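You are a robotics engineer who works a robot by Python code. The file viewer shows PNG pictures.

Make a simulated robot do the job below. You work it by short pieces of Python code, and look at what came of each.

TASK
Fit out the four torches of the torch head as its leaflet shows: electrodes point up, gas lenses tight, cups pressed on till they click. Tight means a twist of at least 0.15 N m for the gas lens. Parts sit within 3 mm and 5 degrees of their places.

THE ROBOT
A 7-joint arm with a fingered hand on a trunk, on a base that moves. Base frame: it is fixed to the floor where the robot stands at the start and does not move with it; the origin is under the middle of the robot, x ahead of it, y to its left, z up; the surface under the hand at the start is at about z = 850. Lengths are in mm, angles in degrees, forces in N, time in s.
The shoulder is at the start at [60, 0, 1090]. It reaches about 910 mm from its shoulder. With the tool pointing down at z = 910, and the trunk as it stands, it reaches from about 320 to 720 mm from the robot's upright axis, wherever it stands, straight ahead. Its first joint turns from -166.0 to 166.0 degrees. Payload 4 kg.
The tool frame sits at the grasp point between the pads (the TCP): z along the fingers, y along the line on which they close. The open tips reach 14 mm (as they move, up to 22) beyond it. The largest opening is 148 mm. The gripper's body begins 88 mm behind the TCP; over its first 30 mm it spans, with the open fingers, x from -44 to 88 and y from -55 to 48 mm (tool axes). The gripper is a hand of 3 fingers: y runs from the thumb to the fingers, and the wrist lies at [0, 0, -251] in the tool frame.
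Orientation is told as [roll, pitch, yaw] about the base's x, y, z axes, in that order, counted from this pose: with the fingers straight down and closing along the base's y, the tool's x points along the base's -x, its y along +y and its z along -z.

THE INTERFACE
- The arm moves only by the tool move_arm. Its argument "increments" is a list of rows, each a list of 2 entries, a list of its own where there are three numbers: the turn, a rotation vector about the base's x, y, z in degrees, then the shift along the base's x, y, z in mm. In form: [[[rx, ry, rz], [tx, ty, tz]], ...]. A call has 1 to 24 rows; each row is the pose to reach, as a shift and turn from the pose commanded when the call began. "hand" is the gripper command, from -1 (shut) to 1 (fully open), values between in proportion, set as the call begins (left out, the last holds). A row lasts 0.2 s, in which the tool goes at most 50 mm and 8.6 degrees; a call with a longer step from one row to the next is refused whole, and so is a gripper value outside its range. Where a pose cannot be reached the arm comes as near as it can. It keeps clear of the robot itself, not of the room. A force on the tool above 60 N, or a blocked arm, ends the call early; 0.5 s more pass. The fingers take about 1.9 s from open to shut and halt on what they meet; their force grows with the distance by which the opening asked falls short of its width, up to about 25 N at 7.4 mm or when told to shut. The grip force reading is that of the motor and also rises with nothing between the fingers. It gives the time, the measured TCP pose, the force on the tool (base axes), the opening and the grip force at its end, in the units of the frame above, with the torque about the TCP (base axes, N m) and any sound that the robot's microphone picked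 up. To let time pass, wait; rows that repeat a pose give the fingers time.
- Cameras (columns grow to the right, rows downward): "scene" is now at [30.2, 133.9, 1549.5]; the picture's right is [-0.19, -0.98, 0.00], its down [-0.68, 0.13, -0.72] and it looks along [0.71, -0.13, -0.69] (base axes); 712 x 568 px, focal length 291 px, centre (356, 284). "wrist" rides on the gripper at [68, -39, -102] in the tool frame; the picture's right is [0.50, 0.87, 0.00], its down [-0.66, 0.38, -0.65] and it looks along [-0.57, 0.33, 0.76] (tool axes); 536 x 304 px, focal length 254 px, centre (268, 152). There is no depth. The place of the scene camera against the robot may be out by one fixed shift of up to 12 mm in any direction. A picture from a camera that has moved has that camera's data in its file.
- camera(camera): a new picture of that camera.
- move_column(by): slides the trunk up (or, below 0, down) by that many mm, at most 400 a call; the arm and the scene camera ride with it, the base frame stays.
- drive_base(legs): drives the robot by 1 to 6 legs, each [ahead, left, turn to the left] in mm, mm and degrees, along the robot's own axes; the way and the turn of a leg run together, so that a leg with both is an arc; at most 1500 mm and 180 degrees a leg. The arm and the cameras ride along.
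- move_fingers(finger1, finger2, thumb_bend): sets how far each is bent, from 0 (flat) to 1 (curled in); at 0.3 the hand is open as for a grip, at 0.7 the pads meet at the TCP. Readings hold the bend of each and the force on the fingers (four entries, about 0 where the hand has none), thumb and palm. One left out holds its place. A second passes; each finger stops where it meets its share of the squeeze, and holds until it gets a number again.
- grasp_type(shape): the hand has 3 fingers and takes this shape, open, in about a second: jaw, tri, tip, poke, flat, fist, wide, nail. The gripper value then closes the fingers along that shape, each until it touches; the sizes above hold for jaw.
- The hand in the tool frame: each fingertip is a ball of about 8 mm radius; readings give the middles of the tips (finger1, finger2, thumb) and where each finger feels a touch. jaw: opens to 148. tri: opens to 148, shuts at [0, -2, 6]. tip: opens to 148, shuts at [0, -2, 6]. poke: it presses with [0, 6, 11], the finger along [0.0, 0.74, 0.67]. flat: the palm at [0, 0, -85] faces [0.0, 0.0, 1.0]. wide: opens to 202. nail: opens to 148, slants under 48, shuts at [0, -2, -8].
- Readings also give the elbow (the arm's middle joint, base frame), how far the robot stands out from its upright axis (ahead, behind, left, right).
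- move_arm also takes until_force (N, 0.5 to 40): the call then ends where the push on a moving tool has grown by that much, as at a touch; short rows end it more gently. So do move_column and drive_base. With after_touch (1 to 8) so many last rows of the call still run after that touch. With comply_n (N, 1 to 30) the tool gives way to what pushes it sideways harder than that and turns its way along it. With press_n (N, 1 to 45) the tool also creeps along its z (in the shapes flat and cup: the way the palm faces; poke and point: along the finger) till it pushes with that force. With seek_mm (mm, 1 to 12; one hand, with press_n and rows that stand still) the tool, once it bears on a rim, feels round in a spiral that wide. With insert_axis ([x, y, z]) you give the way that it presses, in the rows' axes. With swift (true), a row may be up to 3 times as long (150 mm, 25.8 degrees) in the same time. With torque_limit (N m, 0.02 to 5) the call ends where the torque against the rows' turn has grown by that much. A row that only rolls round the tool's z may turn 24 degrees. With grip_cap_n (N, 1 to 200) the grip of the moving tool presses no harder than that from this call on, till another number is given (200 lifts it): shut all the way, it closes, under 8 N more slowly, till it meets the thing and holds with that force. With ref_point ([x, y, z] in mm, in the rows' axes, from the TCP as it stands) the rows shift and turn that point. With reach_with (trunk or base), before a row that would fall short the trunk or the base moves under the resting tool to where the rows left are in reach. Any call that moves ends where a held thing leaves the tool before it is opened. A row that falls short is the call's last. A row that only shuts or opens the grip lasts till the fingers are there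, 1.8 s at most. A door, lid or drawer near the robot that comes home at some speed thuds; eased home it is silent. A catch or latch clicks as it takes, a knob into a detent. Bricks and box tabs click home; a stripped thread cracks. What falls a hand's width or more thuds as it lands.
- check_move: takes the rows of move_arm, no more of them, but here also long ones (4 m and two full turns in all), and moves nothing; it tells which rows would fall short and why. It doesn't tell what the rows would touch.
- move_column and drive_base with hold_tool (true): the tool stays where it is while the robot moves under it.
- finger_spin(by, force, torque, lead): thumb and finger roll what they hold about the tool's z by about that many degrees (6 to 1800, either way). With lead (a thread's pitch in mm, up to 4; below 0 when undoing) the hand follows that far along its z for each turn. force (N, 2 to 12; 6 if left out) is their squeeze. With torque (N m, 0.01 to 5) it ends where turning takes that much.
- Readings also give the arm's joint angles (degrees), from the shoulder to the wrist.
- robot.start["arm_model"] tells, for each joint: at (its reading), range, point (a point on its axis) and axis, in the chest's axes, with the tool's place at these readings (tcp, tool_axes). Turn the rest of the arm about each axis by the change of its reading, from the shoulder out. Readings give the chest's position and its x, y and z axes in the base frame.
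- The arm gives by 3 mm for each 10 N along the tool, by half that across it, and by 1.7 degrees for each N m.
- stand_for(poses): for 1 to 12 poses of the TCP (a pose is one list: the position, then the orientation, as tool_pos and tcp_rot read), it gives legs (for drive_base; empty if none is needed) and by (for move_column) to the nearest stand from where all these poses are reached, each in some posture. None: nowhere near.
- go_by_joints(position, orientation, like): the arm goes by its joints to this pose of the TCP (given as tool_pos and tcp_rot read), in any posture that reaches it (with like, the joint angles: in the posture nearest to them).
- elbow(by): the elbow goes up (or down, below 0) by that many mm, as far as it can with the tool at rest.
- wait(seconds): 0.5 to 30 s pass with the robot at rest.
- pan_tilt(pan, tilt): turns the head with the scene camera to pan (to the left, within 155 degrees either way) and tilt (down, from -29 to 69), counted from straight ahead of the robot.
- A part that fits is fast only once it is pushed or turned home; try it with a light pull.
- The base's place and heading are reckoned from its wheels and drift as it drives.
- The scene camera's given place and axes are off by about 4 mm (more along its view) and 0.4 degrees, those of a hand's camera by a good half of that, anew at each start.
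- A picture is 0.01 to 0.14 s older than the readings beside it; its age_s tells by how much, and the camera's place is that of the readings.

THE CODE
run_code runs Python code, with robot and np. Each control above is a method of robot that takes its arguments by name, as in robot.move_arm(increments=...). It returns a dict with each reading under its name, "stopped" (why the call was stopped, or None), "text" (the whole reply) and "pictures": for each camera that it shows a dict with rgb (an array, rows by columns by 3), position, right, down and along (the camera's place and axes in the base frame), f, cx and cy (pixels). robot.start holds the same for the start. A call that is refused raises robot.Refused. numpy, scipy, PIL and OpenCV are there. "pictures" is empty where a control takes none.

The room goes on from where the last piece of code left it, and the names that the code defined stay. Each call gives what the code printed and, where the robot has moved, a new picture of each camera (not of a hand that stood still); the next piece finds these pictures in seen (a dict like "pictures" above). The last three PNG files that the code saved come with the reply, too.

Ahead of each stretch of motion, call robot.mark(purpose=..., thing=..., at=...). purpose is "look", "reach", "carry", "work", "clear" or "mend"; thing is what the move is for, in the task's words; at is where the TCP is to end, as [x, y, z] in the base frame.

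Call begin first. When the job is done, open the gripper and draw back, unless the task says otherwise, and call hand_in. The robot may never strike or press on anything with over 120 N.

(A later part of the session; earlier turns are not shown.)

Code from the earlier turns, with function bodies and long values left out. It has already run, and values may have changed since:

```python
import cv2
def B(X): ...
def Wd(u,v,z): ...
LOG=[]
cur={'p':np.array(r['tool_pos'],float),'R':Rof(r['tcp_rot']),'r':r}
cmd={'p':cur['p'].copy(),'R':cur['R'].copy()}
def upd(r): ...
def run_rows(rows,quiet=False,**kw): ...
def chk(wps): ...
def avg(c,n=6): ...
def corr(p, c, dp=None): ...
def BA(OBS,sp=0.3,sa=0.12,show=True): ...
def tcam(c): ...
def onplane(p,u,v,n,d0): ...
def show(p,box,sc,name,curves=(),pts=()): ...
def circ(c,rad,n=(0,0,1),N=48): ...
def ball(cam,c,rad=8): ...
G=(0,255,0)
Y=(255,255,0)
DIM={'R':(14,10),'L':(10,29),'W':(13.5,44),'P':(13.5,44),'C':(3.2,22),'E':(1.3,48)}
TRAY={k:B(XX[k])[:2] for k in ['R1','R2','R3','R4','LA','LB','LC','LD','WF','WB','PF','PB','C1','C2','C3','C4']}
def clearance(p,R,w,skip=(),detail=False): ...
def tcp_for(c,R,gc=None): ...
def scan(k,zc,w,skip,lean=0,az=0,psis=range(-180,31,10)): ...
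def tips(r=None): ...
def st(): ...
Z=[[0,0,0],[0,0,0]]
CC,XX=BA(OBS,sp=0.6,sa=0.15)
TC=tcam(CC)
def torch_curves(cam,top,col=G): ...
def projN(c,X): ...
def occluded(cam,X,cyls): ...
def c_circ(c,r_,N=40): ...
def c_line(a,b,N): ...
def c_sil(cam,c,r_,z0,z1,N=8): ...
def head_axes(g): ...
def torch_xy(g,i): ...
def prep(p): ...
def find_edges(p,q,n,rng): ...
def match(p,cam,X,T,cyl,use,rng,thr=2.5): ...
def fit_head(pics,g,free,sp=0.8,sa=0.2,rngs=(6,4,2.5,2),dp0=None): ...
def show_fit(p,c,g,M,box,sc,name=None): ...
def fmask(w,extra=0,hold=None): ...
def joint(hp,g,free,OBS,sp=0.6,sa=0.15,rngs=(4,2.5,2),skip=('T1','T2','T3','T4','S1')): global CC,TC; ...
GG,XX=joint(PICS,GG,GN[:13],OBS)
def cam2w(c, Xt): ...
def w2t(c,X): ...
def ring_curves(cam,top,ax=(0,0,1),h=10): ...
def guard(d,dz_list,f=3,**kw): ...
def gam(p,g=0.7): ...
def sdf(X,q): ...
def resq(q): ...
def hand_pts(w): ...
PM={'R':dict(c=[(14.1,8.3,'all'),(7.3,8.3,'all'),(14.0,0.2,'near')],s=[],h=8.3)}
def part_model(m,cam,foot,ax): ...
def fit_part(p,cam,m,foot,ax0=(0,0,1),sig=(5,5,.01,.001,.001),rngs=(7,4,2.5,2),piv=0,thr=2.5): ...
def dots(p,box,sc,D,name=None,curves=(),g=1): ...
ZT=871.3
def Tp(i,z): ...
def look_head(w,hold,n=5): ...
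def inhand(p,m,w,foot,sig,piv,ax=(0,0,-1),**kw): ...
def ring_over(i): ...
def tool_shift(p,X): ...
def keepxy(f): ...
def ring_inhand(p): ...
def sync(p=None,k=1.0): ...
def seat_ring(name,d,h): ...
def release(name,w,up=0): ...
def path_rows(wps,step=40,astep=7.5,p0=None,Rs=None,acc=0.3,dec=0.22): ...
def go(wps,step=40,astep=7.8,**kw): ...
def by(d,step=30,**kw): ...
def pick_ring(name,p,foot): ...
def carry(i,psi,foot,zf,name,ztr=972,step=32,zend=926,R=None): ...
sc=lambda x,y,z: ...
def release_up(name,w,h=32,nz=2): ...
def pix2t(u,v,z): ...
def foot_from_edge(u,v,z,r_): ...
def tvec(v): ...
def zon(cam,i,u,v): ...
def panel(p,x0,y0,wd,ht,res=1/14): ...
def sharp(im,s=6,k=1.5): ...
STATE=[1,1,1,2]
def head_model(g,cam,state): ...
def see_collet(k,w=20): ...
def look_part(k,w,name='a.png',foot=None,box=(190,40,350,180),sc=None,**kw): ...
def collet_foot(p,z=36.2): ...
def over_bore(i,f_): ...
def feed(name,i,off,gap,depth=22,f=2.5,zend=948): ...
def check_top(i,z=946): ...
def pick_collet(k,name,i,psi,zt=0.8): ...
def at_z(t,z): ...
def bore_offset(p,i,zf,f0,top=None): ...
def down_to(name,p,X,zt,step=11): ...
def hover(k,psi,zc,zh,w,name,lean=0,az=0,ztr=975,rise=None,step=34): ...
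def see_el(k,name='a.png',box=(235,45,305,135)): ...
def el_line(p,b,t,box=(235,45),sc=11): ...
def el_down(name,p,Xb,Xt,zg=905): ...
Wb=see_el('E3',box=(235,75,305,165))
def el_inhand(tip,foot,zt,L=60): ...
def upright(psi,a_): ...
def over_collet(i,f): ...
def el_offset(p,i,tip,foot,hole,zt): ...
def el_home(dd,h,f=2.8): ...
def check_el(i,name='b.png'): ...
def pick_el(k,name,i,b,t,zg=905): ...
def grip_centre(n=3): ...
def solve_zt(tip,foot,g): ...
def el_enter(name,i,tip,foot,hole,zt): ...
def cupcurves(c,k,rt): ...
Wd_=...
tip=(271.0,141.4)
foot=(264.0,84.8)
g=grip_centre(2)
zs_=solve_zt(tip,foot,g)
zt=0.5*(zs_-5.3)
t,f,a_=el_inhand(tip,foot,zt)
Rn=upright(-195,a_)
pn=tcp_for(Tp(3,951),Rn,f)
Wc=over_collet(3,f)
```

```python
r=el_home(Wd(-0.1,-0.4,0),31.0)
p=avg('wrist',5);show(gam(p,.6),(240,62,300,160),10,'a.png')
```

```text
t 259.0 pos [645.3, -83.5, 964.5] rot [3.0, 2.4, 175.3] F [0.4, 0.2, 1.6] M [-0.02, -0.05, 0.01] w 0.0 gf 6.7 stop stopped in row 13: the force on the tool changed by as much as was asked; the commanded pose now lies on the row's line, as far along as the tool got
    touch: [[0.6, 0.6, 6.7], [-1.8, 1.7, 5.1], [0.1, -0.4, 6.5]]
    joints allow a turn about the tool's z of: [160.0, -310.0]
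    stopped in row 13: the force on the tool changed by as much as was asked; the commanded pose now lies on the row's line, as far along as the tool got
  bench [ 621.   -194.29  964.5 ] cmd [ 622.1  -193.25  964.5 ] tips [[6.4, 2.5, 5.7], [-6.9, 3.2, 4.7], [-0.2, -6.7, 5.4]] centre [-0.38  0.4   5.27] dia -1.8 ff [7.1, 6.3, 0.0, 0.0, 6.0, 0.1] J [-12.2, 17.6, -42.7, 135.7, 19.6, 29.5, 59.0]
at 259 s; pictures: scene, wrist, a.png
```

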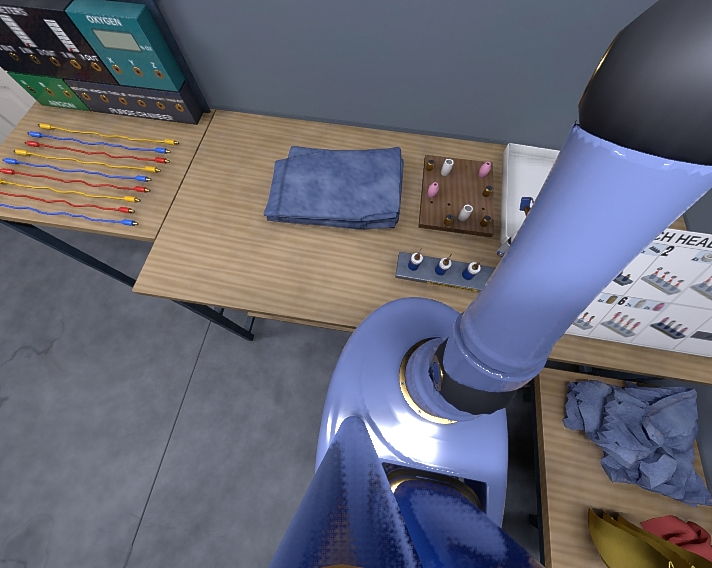

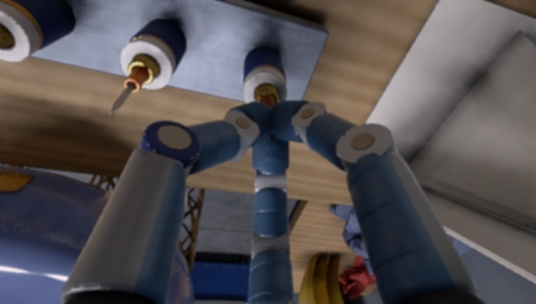

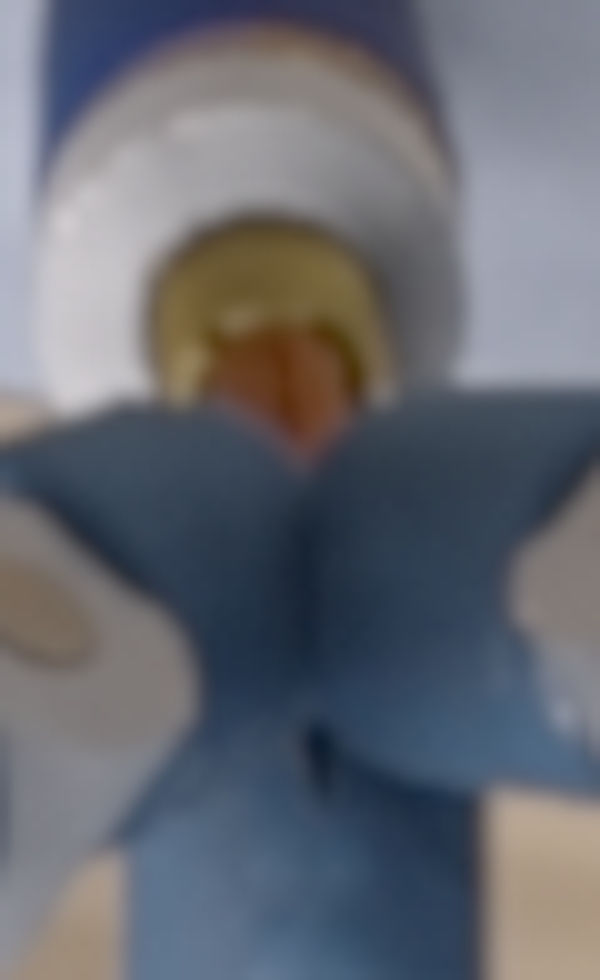

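```python
release_up('fourth electrode',30,h=37,nz=3);STATE[3]=3;st()
pe=look_head(30,None,5);show(gam(pe,.7),(240,50,300,130),11,'b.png',pts=[(pe['cam'],Tp(3,970.5),G),(pe['cam'],Tp(3,946),Y)])
for k in ('LA','LB','LC','LD'): scan(k,892,31,[],psis=range(-220,-110,10))
print(GG)
```

```text
bench [ 621.59 -193.78 1002.4 ] cmd [ 622.1  -193.25 1001.5 ] tips [[20.1, 10.9, 5.7], [-19.8, 11.2, 6.3], [-0.1, -22.4, 5.9]] centre [0.07 0.27 5.97] dia 29.3 ff [0.1, 0.0, 0.0, 0.0, 0.0, 0.0] J [-18.6, 11.3, -48.5, 133.8, 10.6, 35.8, 67.6]
head fit dp [-0.08  0.46  0.29  0.12 -0.04 -0.09] n 188 tool [ 621.9  -193.3  1002.74]
LA -220:-8.3WF -210:-10.0WF -200:-7.9WF -190:-3.6WF -180:2.5WF -170:9.0WF -160:15.3WF -150:21.0WF -140:15.8WF -130:9.5WF -120:3.1WF
LB -220:9.1WF -210:3.4WF -200:-0.7WF -190:-2.1WF -180:-0.3WF -170:4.0WF -160:9.9WF -150:16.4WF -140:23.2WF -130:27.9WF -120:21.5WF
LC -220:30.5PB -210:37.2PB -200:41.1PB -190:34.5PB -180:28.0PB -170:22.1PB -160:17.4PB -150:14.5PB -140:14.0PB -130:15.8PB -120:19.8PB
LD -220:2.3WB -210:8.8WB -200:15.2WB -190:21.0WB -180:17.0WB -170:10.8WB -160:4.3WB -150:-1.9WB -140:-6.5WB -130:-8.8WB -120:-7.8WB
{'u': np.float64(622.602586956649), 'v': np.float64(-86.15047908132067), 'th': np.float64(-0.6294456279214463), 'pitch': np.float64(71.81929501050706), 'rb': np.float64(14.166309464340282), 'zs': np.float64(911.0053104410988), 'zp': np.float64(874.713240692668), 'rs': np.float64(4.1578449703411415), 'zt': np.float64(931.9693350515357), 'uf': np.float64(-34.90727600538495), 'ub': np.float64(35.13267219678073), 'vl': np.float64(148.73034035275992), 'vr': np.float64(-148.35961593016933), 'rr': 14, 'hr': 8.3}
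at 262 s; pictures: scene, wrist, b.png
```

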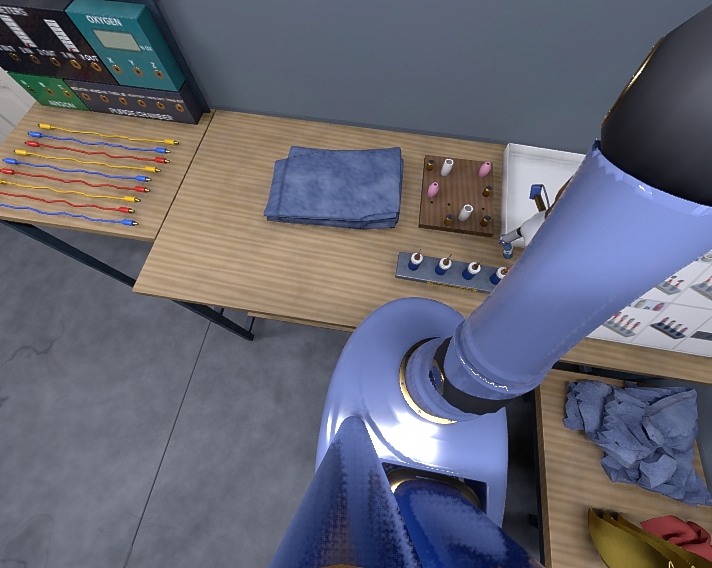

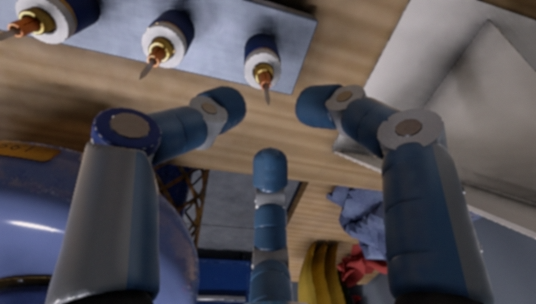

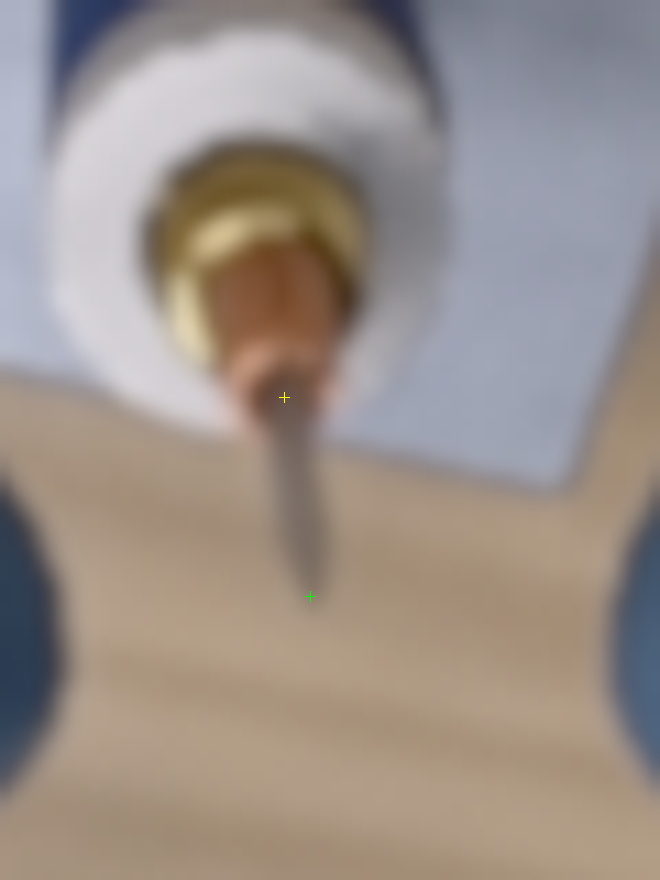

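```python
PM['L']=dict(c=[(10,0.2,'near'),(8,28.2,'all')],s=[(10,1,22)],h=28.2)
hover('LB',-140,890.5,936,31,'first gas lens',rise=0,ztr=1002,step=30)
Wa,fa=look_part('LB',31,box=(215,45,325,155))
show(gam(Wa,.7),(225,55,315,145),11,'b.png')
```

```text
t 264.9 pos [806.5, -24.1, 935.6] rot [0.1, -0.1, -130.2] F [-0.7, -1.5, -1.0] M [0.02, 0.0, -0.04] w 30.6 gf 0.0 stop None
    joints allow a turn about the tool's z of: [180.0, -250.0]
  bench [ 790.06 -163.78  935.6 ] cmd [ 790.7  -162.36  936.  ] tips [[20.1, 10.9, 5.7], [-19.8, 11.2, 6.3], [-0.1, -22.4, 5.9]] centre [0.07 0.27 5.97] dia 29.3 ff [0.1, 0.0, 0.0, 0.0, 0.0, 0.0] J [-1.4, 38.3, -22.2, 102.1, 19.9, 43.5, 19.1]
LB foot [ 791.37 -163.76  871.3 ] top [ 791.37 -163.76  899.5 ] map [ 790.55 -162.49] top in tool [ 0.46  0.41 38.41] tool by camera [ 790.76 -163.74  937.91]
at 265 s; pictures: scene, wrist, a.png, b.png
```

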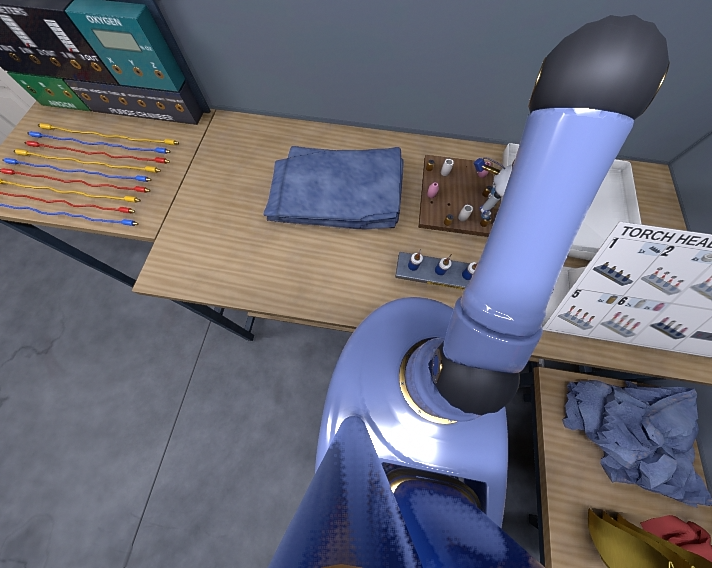

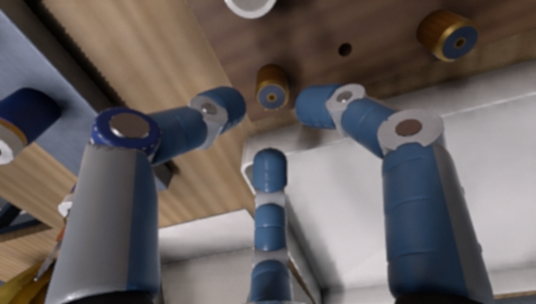

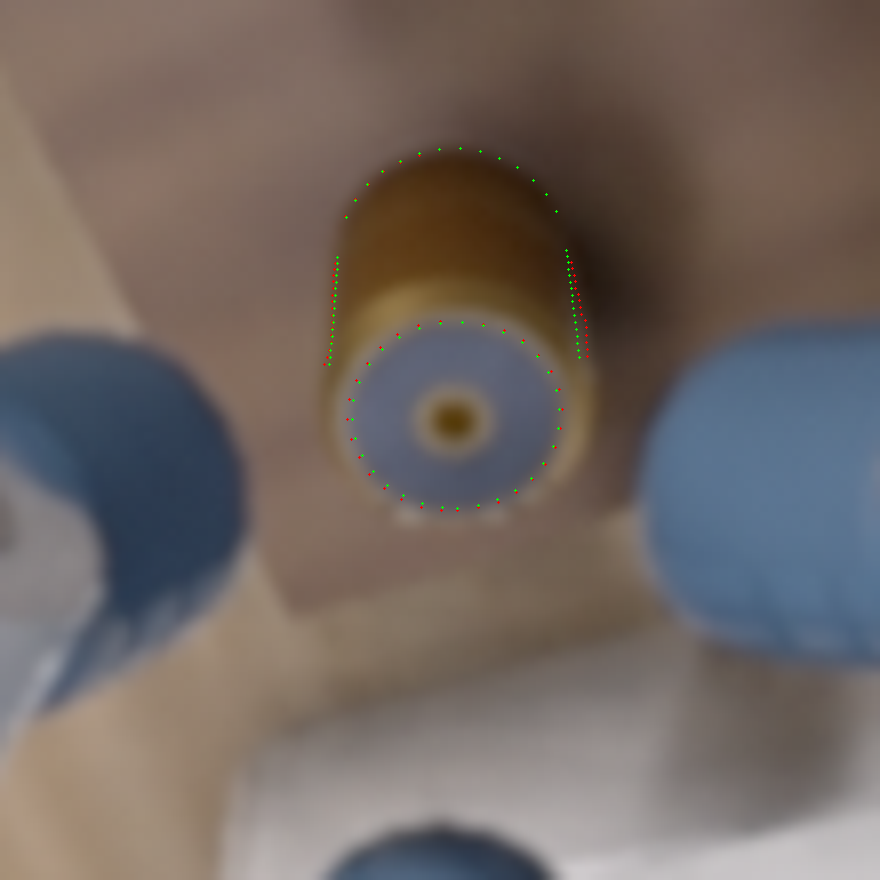

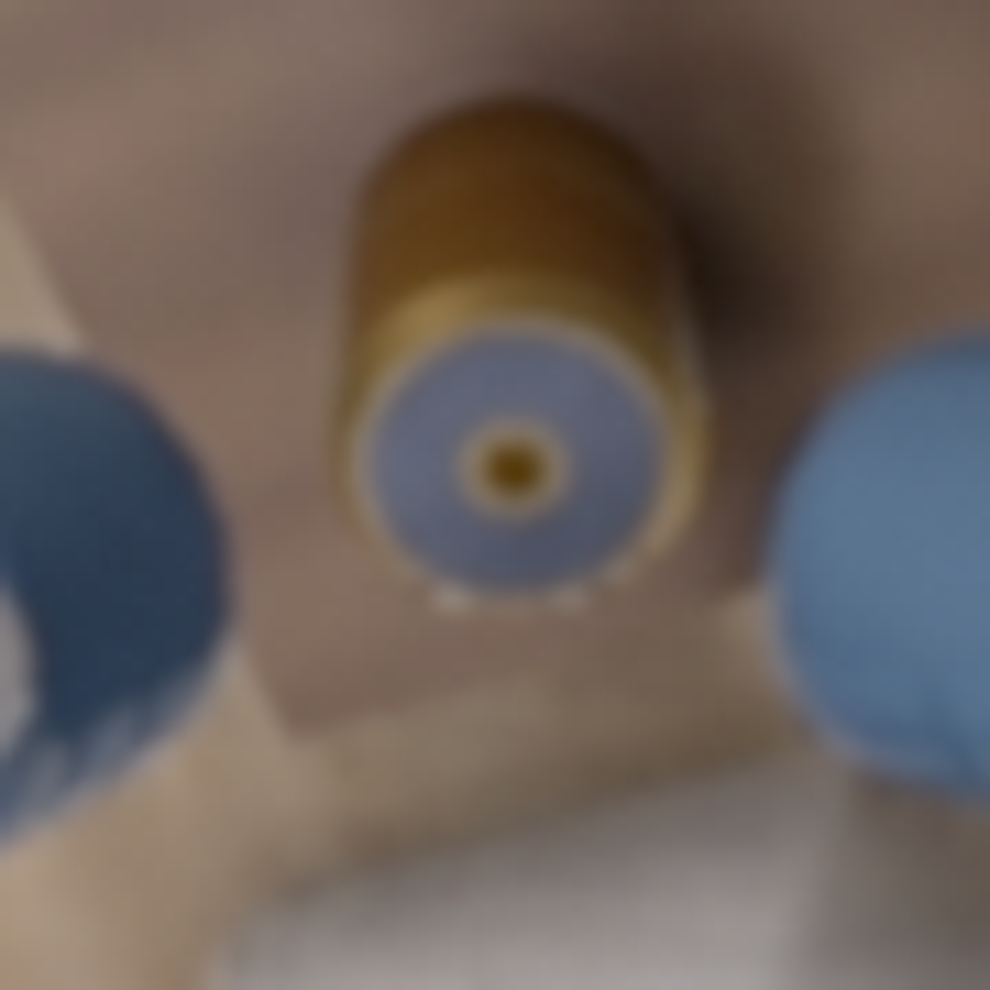

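```python
PM['L']=dict(c=[(10.2,0.2,'near'),(8,28.2,'all')],s=[(10.3,1,22)],h=28.2)
def pick_lens(k,name,i,zc=887.5,cap=12):
    global Wb,Wd_
    X=Wa['top'];zcam=cam2w(Wa['cam'],[0,0,0])[2];zest=(zcam+cur['p'][2]+cmd['p'][2])/3
    d=tool_shift(Wa,X);h=zest-(zc+5.8)
    robot.mark(purpose="reach",thing=name,at=(cmd['p']+d-[0,0,h]).tolist())
    go([(cmd['p']+d-[0,0,8],cmd['R']),(cmd['p']+d-[0,0,h],cmd['R'])],step=14);st()
    r=run_rows([Z]*3,hand=-1,grip_cap_n=cap);st();assert r['finger_force']>4 and r['grip_width']>12
    Wb=avg('wrist',4);zr=(cur['p'][2]+cam2w(corr(Wb,CC),[0,0,0])[2]+cmd['p'][2])/3;print('top z in tool by readings',zr-899.5)
    Wb['zt']=zr-899.5;TRAY.pop(k)
    show(gam(Wb,.7),(225,75,315,175),10,'a.png')
pick_lens('LB','first gas lens',3)
```

```text
t 266.4 pos [805.3, -22.7, 892.5] rot [0.1, -0.1, -130.2] F [-0.5, -0.3, -0.1] M [-0.01, -0.01, 0.01] w 30.6 gf 0.1 stop None
    joints allow a turn about the tool's z of: [180.0, -250.0]
  bench [ 789.12 -162.19  892.5 ] cmd [ 791.47 -162.25  892.8 ] tips [[20.1, 10.9, 5.7], [-19.8, 11.2, 6.3], [-0.1, -22.4, 5.9]] centre [0.07 0.27 5.97] dia 29.3 ff [0.0, 0.0, 0.0, 0.0, 0.0, 0.1] J [0.2, 42.9, -19.9, 102.7, 22.0, 38.2, 17.5]
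t 268.0 pos [805.0, -22.4, 892.0] rot [0.1, -0.1, -130.2] F [-0.3, -1.0, 0.9] M [-0.05, -0.02, 0.0] w 17.1 gf 8.6 stop None
    mean force: [0.16, -0.13, 0.27]
    touch: [[9.5, 6.1, 6.5], [-8.8, 6.5, 4.3], [-0.6, -8.8, 5.2]]
    joints allow a turn about the tool's z of: [180.0, -250.0]
  bench [ 788.88 -161.85  892.  ] cmd [ 791.47 -162.25  892.8 ] tips [[14.5, 7.8, 5.9], [-14.0, 7.6, 4.8], [0.3, -13.9, 4.3]] centre [0.29 1.6  5.  ] dia 15.0 ff [7.4, 6.9, 0.1, 0.0, 7.0, 0.0] J [0.2, 43.0, -19.8, 102.7, 22.1, 38.1, 17.5]
top z in tool by readings -6.63671070121336
at 268 s; pictures: scene, wrist, a.png
```

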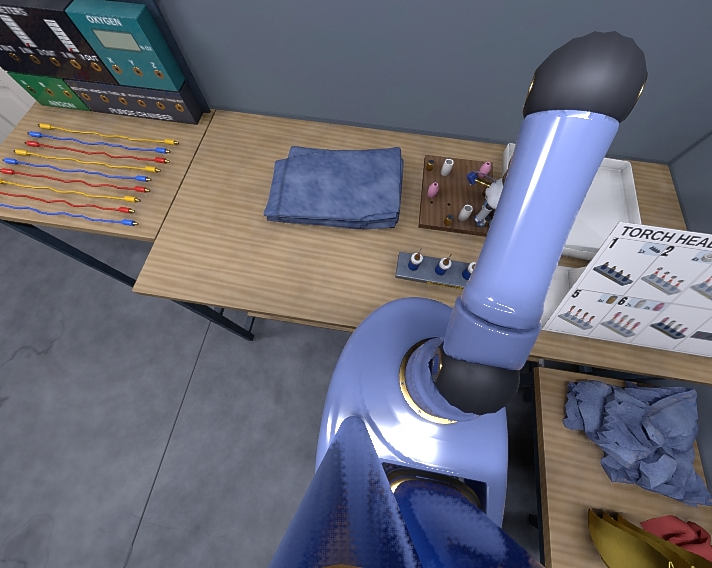

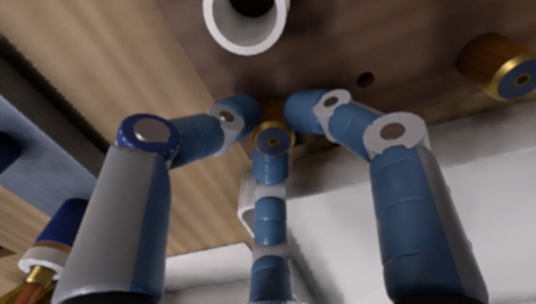

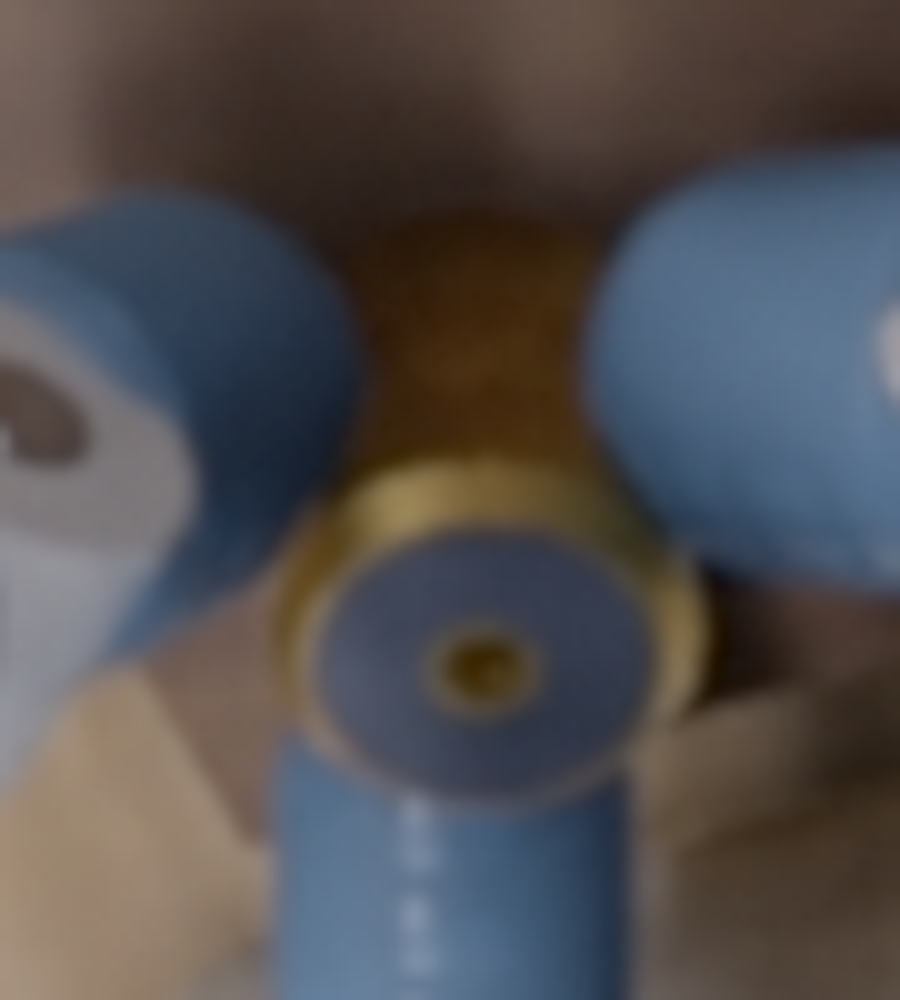

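```python
PM['Lh']=dict(c=[(10.2,0.2,'near'),(8,28.2,'all'),(10.3,24.3,'near')],s=[(10.3,20,24)],h=28.2)
def lens_inhand(p,zt,foot=None,ax=(0,0,-1),sig=(2,2,.3,1.5,1.5),name='a.png'):
    foot=np.array([0,1,zt+28.2]) if foot is None else foot
    q=dict(p);q['mask']=fmask(15,-2.2);cv2.fillPoly(q['mask'],[np.round(projN(TC,circ(foot+np.array(ax)*28.2,9.5))).astype(np.int32)],0)
    f,a_,D=fit_part(q,TC,PM['Lh'],foot,ax,sig=sig,piv=16,rngs=(4,2.5,2,1.5),thr=1.5)
    if name: dots(p,(235,80,305,170),11,[D],name,g=.6)
    print('foot',f,'top',f+a_*28.2,'grip',f+a_*(f[2]-5.3),'tilt',np.degrees(a_[:2]));return f,a_,D
f,a_,D=lens_inhand(Wb,Wb['zt'])
```

```text
foot [-2.31  1.55 21.27] top [ 1.15  0.29 -6.68] grip [-0.35  0.84  5.44] tilt [ 7.03 -2.56]
at 268 s; pictures: a.png
```

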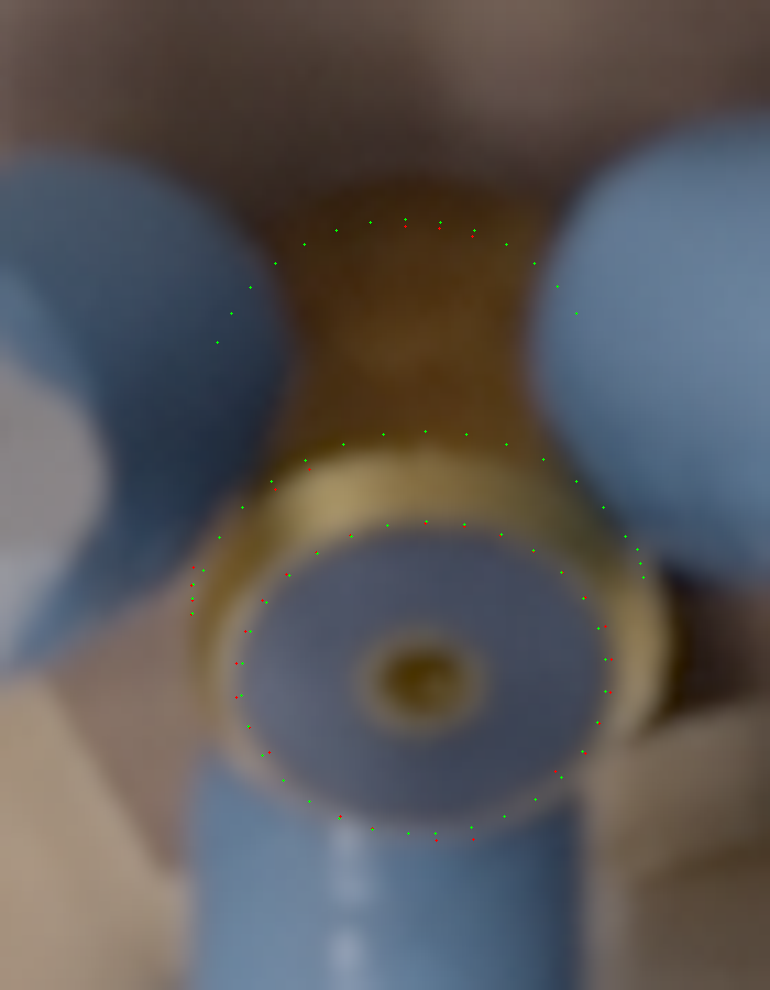

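```python
for zf in (20.5,21.5,22.5): print('foot by edge',foot_from_edge(235+410/11,80+180/11,zf,10.3))
for zt in (-7.5,-6.5,-5.5,-4.5):
    t=pix2t(235+422/11,80+678/11,zt);l=pix2t(235+238/11,80+678/11,zt);r_=pix2t(235+608/11,80+675/11,zt);l2=pix2t(235+192/11,80+620/11,zt+3.5);r2=pix2t(235+672/11,80+620/11,zt+3.5)
    print(zt,t,'mesh r',np.linalg.norm(l-r_)/2,'barrel r',np.linalg.norm(l2-r2)/2)
c=Wa['cam']
print('hover: foot by edge',B(foot_from_edge.__call__(225+515/11,55+98/11,cam2w(c,[0,0,0])[2]-ZT,10.3)),foot_from_edge(225+515/11,55+98/11,65,10.3),[pix2t(225+514/11,55+467/11,z) for z in (36,37,38,39)])
```

```text
foot by edge [ 0.63  0.58 20.5 ]
foot by edge [ 0.16  0.86 21.5 ]
foot by edge [-0.3   1.15 22.5 ]
-7.5 [ 1.92 -0.25 -7.5 ] mesh r 8.019096433224332 barrel r 10.60888860964993
-6.5 [ 1.24  0.17 -6.5 ] mesh r 8.103877015669983 barrel r 10.717047136305334
-5.5 [ 0.56  0.59 -5.5 ] mesh r 8.188657598115643 barrel r 10.825205662960737
-4.5 [-0.12  1.01 -4.5 ] mesh r 8.2734381805613 barrel r 10.933364189616137
hover: foot by edge [ 0.38  1.14 66.61] [ 0.72  0.85 65.  ] [array([ 1.39, -0.31, 36.  ]), array([ 0.92, -0.02, 37.  ]), array([ 0.45,  0.27, 38.  ]), array([-0.02,  0.56, 39.  ])]
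at 268 s; pictures: none, as the robot has not moved
```

```python
HL=26.3;DIM['L']=(10.7,HL)
PM['L']=dict(c=[(10.7,0.2,'near'),(8.2,HL,'all')],s=[(10.7,1,21)],h=HL)
PM['Lh']=dict(c=[(10.7,0.2,'near'),(8.2,HL,'all'),(10.6,HL-3.3,'near')],s=[(10.7,19,22.5)],h=HL)
def lens_inhand(p,foot,ax=(0,0,-1),sig=(1,1,.3,1,1),name='a.png',rngs=(2.5,2,1.5),curves=()):
    foot=np.array(foot,float);ax=np.array(ax,float)
    q=dict(p);q['mask']=fmask(15,-2.2);cv2.fillPoly(q['mask'],[np.round(projN(TC,circ(foot+ax*HL,9.5))).astype(np.int32)],0)
    f,a_,D=fit_part(q,TC,PM['Lh'],foot,ax,sig=sig,piv=16,rngs=rngs,thr=1.8)
    if name: dots(p,(235,70,305,170),10,[D],name,curves,g=.6)
    print('foot',f,'top',f+a_*HL,'grip',f+a_*(f[2]-5.3),'tilt',np.degrees(a_[:2]));return f,a_,D
f=np.array([0.1,0.9,21.2])
carry(3,-165,f,978,'first gas lens',ztr=1008,zend=945,step=26)
Wc=look_head(15,[((f[0],f[1],z),13) for z in range(-5,22,4)],6)
f,a_,D=lens_inhand(Wc,f,curves=[(Wc['cam'],circ(Tp(3,946),3.65),Y),(Wc['cam'],[Tp(3,946),Tp(3,972)],Y)])
print('tip in tool',w2t(Wc['cam'],Tp(3,972)),'by readings',w2t(corr(Wc,CC),Tp(3,972)))
dots(Wc,(0,0,536,190),2,[Wc['D']],'b.png');
```

```text
t 271.3 pos [643.2, -82.3, 999.4] rot [0.0, 0.1, -155.2] F [0.0, 0.2, -0.3] M [-0.02, 0.02, -0.03] w 17.0 gf 11.7 stop None
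    touch: [[10.3, 5.0, 5.0], [-8.3, 5.6, 5.0], [0.6, -7.2, 4.6]]
    joints allow a turn about the tool's z of: [190.0, -220.0]
  bench [ 619.14 -192.74  999.4 ] cmd [ 621.09 -193.03  999.2 ] tips [[13.9, 7.9, 5.3], [-13.2, 8.4, 4.7], [0.3, -13.9, 4.3]] centre [0.22 1.29 4.77] dia 14.4 ff [10.8, 9.4, 0.1, 0.1, 9.8, 0.1] J [-4.7, 11.5, -36.0, 131.9, 10.8, 39.1, 36.1]
head fit dp [ 0.46 -0.56 -0.46  0.04  0.07  0.7 ] n 80 tool [ 619.66 -193.31  999.23]
foot [ 0.08  1.32 21.07] top [ 0.37  1.39 -5.23] grip [0.25 1.36 5.3 ] tilt [0.62 0.14]
tip in tool [ 1.51  1.01 27.24] by readings [ 1.7   1.66 27.7 ]
at 271 s; pictures: scene, wrist, a.png, b.png
```

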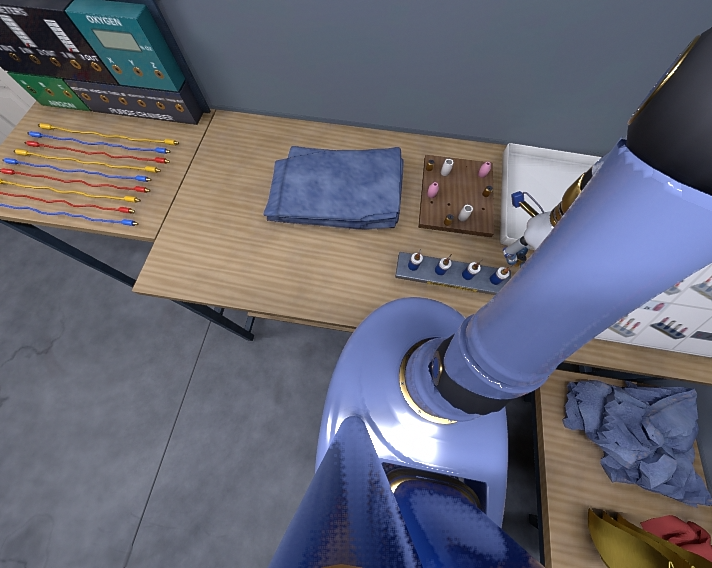

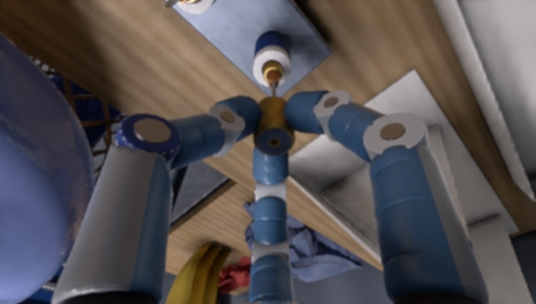

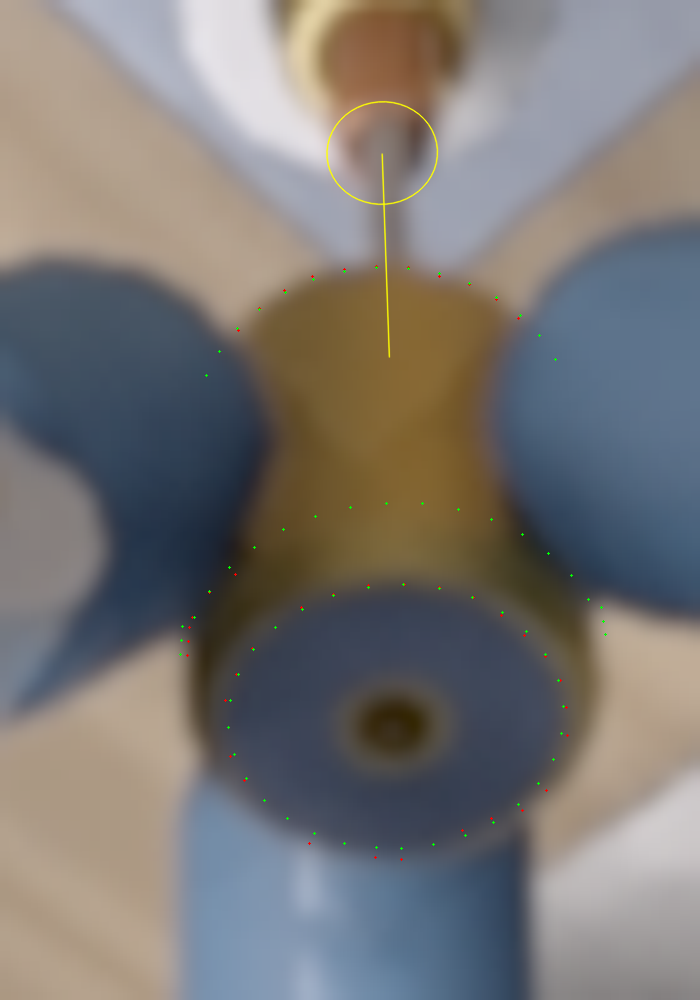

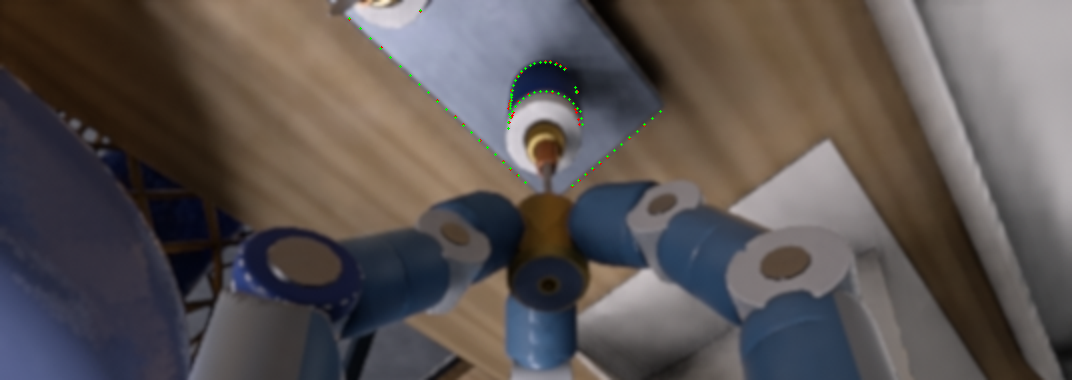

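```python
def lens_down(name,i,f,a_,fg=2.8):
    c=Wc['cam'];top=f+a_*HL;mid=0.4*f+0.6*top
    d=Tp(i,960)-cam2w(c,mid);d[2]=0;zf=cam2w(c,f)[2];print('shift',B(d),'foot z',zf)
    robot.mark(purpose="carry",thing=name,at=(cmd['p']+d-[0,0,zf-926]).tolist())
    zs=[974,969,964,959,955,953,951,949,947,945,943,940,937,935,933.5,932,930.5,929,927.5,926,924.5,923,921.5,920]
    r=guard(d,[zf-z for z in zs],fg);st()
    p=look_head(15,[((f[0],f[1],z),13) for z in range(-5,22,4)],6)
    f2,a2,D=lens_inhand(p,f,a_,curves=[(p['cam'],[Tp(i,946),Tp(i,972)],Y),(p['cam'],circ(Tp(i,919.3),14),G)])
    print('foot at',B(cam2w(p['cam'],f2)),'top at',B(cam2w(p['cam'],f2+a2*HL)),'axis',B(Tp(i,0)));return p,f2,a2
We,f,a_=lens_down('first gas lens',3,f,a_)
```

```text
shift [1.15 0.68 0.  ] foot z 978.1661052783186
t 276.2 pos [644.5, -82.6, 946.3] rot [0.1, 0.1, -155.2] F [-3.1, -1.4, -0.4] M [0.0, -0.02, 0.01] w 17.0 gf 11.7 stop stopped in row 22: the force on the tool changed by as much as was asked; the commanded pose now lies on the row's line, as far along as the tool got
    touch: [[10.0, 5.0, 5.1], [-9.5, 5.5, 5.9], [1.1, -7.3, 4.6]]
    joints allow a turn about the tool's z of: [190.0, -280.0]
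    stopped in row 22: the force on the tool changed by as much as was asked; the commanded pose now lies on the row's line, as far along as the tool got
  bench [ 620.37 -193.26  946.3 ] cmd [ 622.24 -192.35  946.3 ] tips [[13.9, 7.9, 5.3], [-13.9, 8.6, 5.0], [0.3, -13.9, 4.3]] centre [-0.17  1.53  4.87] dia 14.9 ff [10.2, 10.4, 0.0, 0.0, 9.8, 0.0] J [0.9, 20.0, -30.6, 133.9, 20.3, 30.1, 27.6]
head fit dp [ 0.09 -1.72  2.2  -0.01  0.07  0.1 ] n 82 tool [ 621.49 -192.52  949.59]
foot [-0.18  1.24 20.95] top [-0.06  1.28 -5.35] grip [-0.11  1.26  5.3 ] tilt [0.26 0.07]
foot at [ 621.67 -193.79  928.64] top at [ 621.75 -193.76  954.94] axis [ 621.42 -193.87    0.  ]
at 276 s; pictures: scene, wrist, a.png
```

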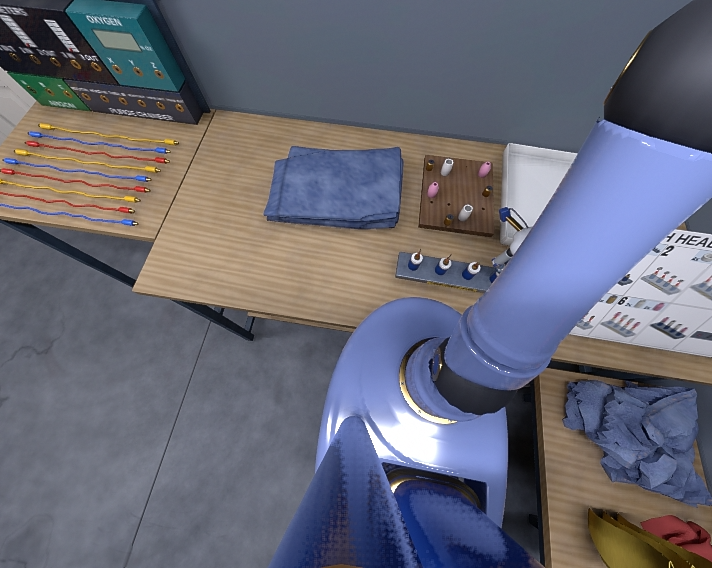

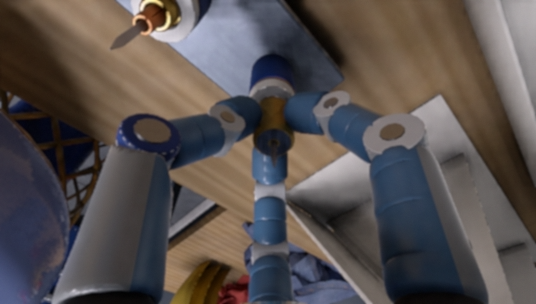

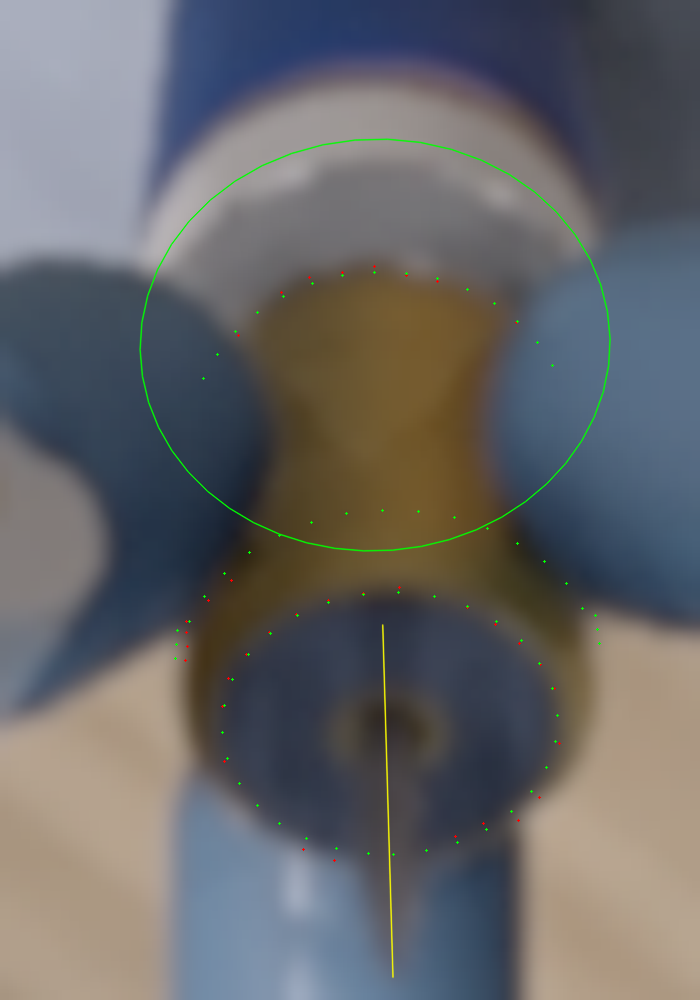

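```python
robot.mark(purpose="work",thing='first gas lens',at=cmd['p'].tolist())
d=np.array([-0.6,-0.3,0]);c0=cmd['p']+d
r=keepxy(lambda:run_rows([[[0,0,0],d.tolist()]]*5,press_n=3));cmd['p'][:2]=c0[:2];st()
def lens_look(i,f,a_,w=15):
    p=look_head(w,[((f[0],f[1],z),13) for z in range(-5,22,4)],6)
    f2,a2,D=lens_inhand(p,f,a_,curves=[(p['cam'],[Tp(i,946),Tp(i,972)],Y),(p['cam'],circ(Tp(i,919.3),14),G)])
    print('foot at',B(cam2w(p['cam'],f2)),'top at',B(cam2w(p['cam'],f2+a2*HL)),'axis',B(Tp(i,0)));return p,f2,a2
We,f,a_=lens_look(3,f,a_)
```

```text
t 277.4 pos [644.6, -82.6, 946.1] rot [0.1, 0.1, -155.2] F [-3.7, -1.3, 1.1] M [-0.02, 0.03, 0.0] w 16.4 gf 11.6 stop None
    mean force: [-2.67, -1.32, 3.13]
    touch: [[10.3, 5.2, 4.6], [-8.7, 5.4, 5.3], [1.2, -9.0, 4.7]]
    joints allow a turn about the tool's z of: [190.0, -280.0]
  bench [ 620.46 -193.28  946.1 ] cmd [ 621.6  -192.54  946.1 ] tips [[13.9, 7.9, 5.3], [-13.9, 8.6, 5.0], [0.3, -13.9, 4.3]] centre [-0.17  1.53  4.87] dia 14.9 ff [10.8, 10.7, 0.0, 0.0, 10.0, 0.1] J [1.0, 20.1, -30.5, 133.9, 20.3, 30.1, 27.6]
head fit dp [ 0.12 -1.77  2.48 -0.01  0.05  0.06] n 79 tool [ 621.54 -192.56  949.64]
foot [-0.15  1.25 20.89] top [-0.1   1.27 -5.41] grip [-0.12  1.26  5.3 ] tilt [0.1  0.04]
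foot at [ 621.78 -193.83  928.75] top at [ 621.75 -193.81  955.05] axis [ 621.42 -193.87    0.  ]
at 277 s; pictures: scene, wrist, a.png
```

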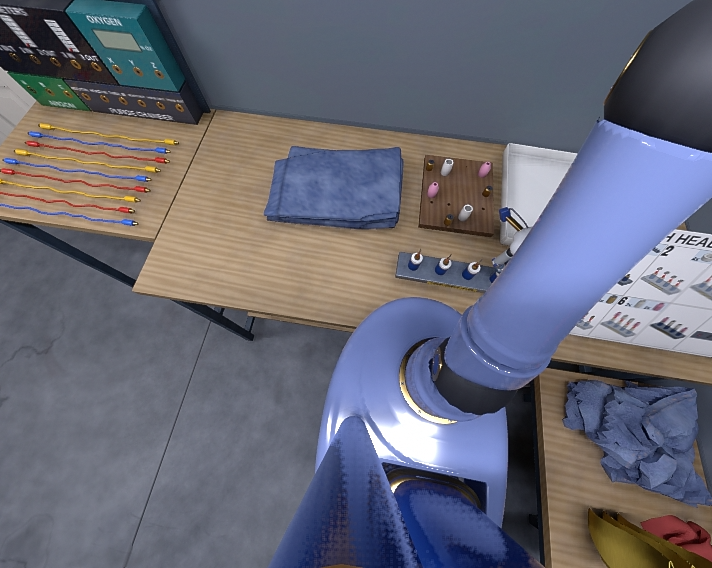

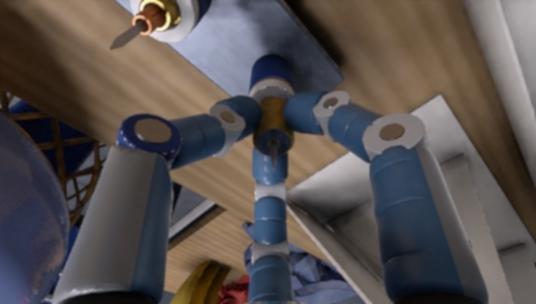

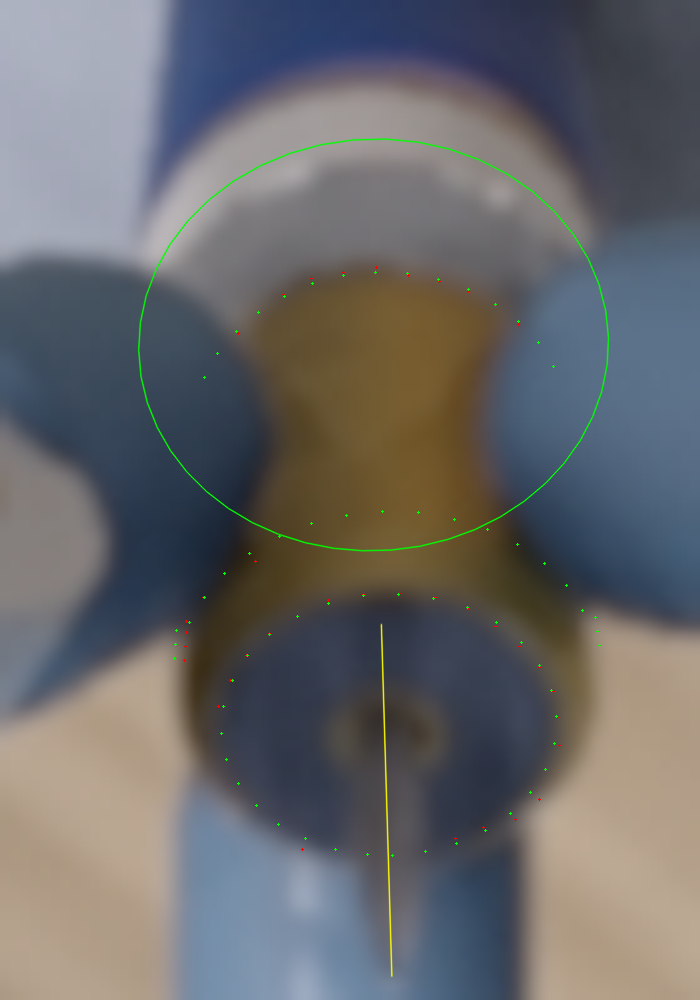

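```python
def spin(**kw):
    r=robot.finger_spin(**kw);upd(r);LOG.append(r);cmd['p']=cur['p'].copy();cmd['R']=cur['R'].copy()
    print('\n'.join(l for l in r['text'].split('\n') if not l.startswith(('chest','head','stands','robot x','trunk','elbow'))));st();return r
robot.mark(purpose="work",thing='first gas lens',at=(cmd['p']-[0,0,7]).tolist())
r=spin(by=720,force=8,torque=0.22,lead=1.5)
p=look_head(24,[((f[0],f[1],z),13) for z in range(-5,22,4)],6)
show(gam(p,.6),(225,50,315,180),8,'a.png',[(p['cam'],circ(Tp(3,955),8.2),Y),(p['cam'],circ(Tp(3,928.7),10.7),Y),(p['cam'],circ(Tp(3,919.3),14),G)]);
```

```text
time: 326.2
tool_pos: [645.9, -82.7, 941.7]
tcp_rot: [0.0, -0.2, -155.7]
contact_force: [1.1, 0.9, 1.3]
mean force: [-0.25, 0.18, -0.06]
moment: [-0.01, -0.01, -0.01]
grip_width: 28.6
finger_force: 0.0
shape: tip
bend: [0.63, 0.63, 0.62]
finger forces: [0.1, 0.0, 0.0, 0.0, 0.1, 0.1]
fingertips: [[19.2, 10.6, 5.9], [-18.6, 11.1, 6.2], [0.0, -21.6, 6.5]]
joint angles: [5.0, 20.5, -26.1, 133.5, 17.8, 29.5, 30.4]
fingers rolled: 720.0
strokes: 6
  bench [ 621.73 -193.6   941.7 ] cmd [ 621.73 -193.6   941.7 ] tips [[19.2, 10.6, 5.9], [-18.6, 11.1, 6.2], [0.0, -21.6, 6.5]] centre [0.16 0.13 6.2 ] dia 27.5 ff [0.1, 0.0, 0.0, 0.0, 0.1, 0.1] J [5.0, 20.5, -26.1, 133.5, 17.8, 29.5, 30.4]
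head fit dp [ 1.35  0.1   2.47 -0.03 -0.01 -0.05] n 68 tool [ 622.45 -193.47  945.49]
at 326 s; pictures: scene, wrist, a.png
```

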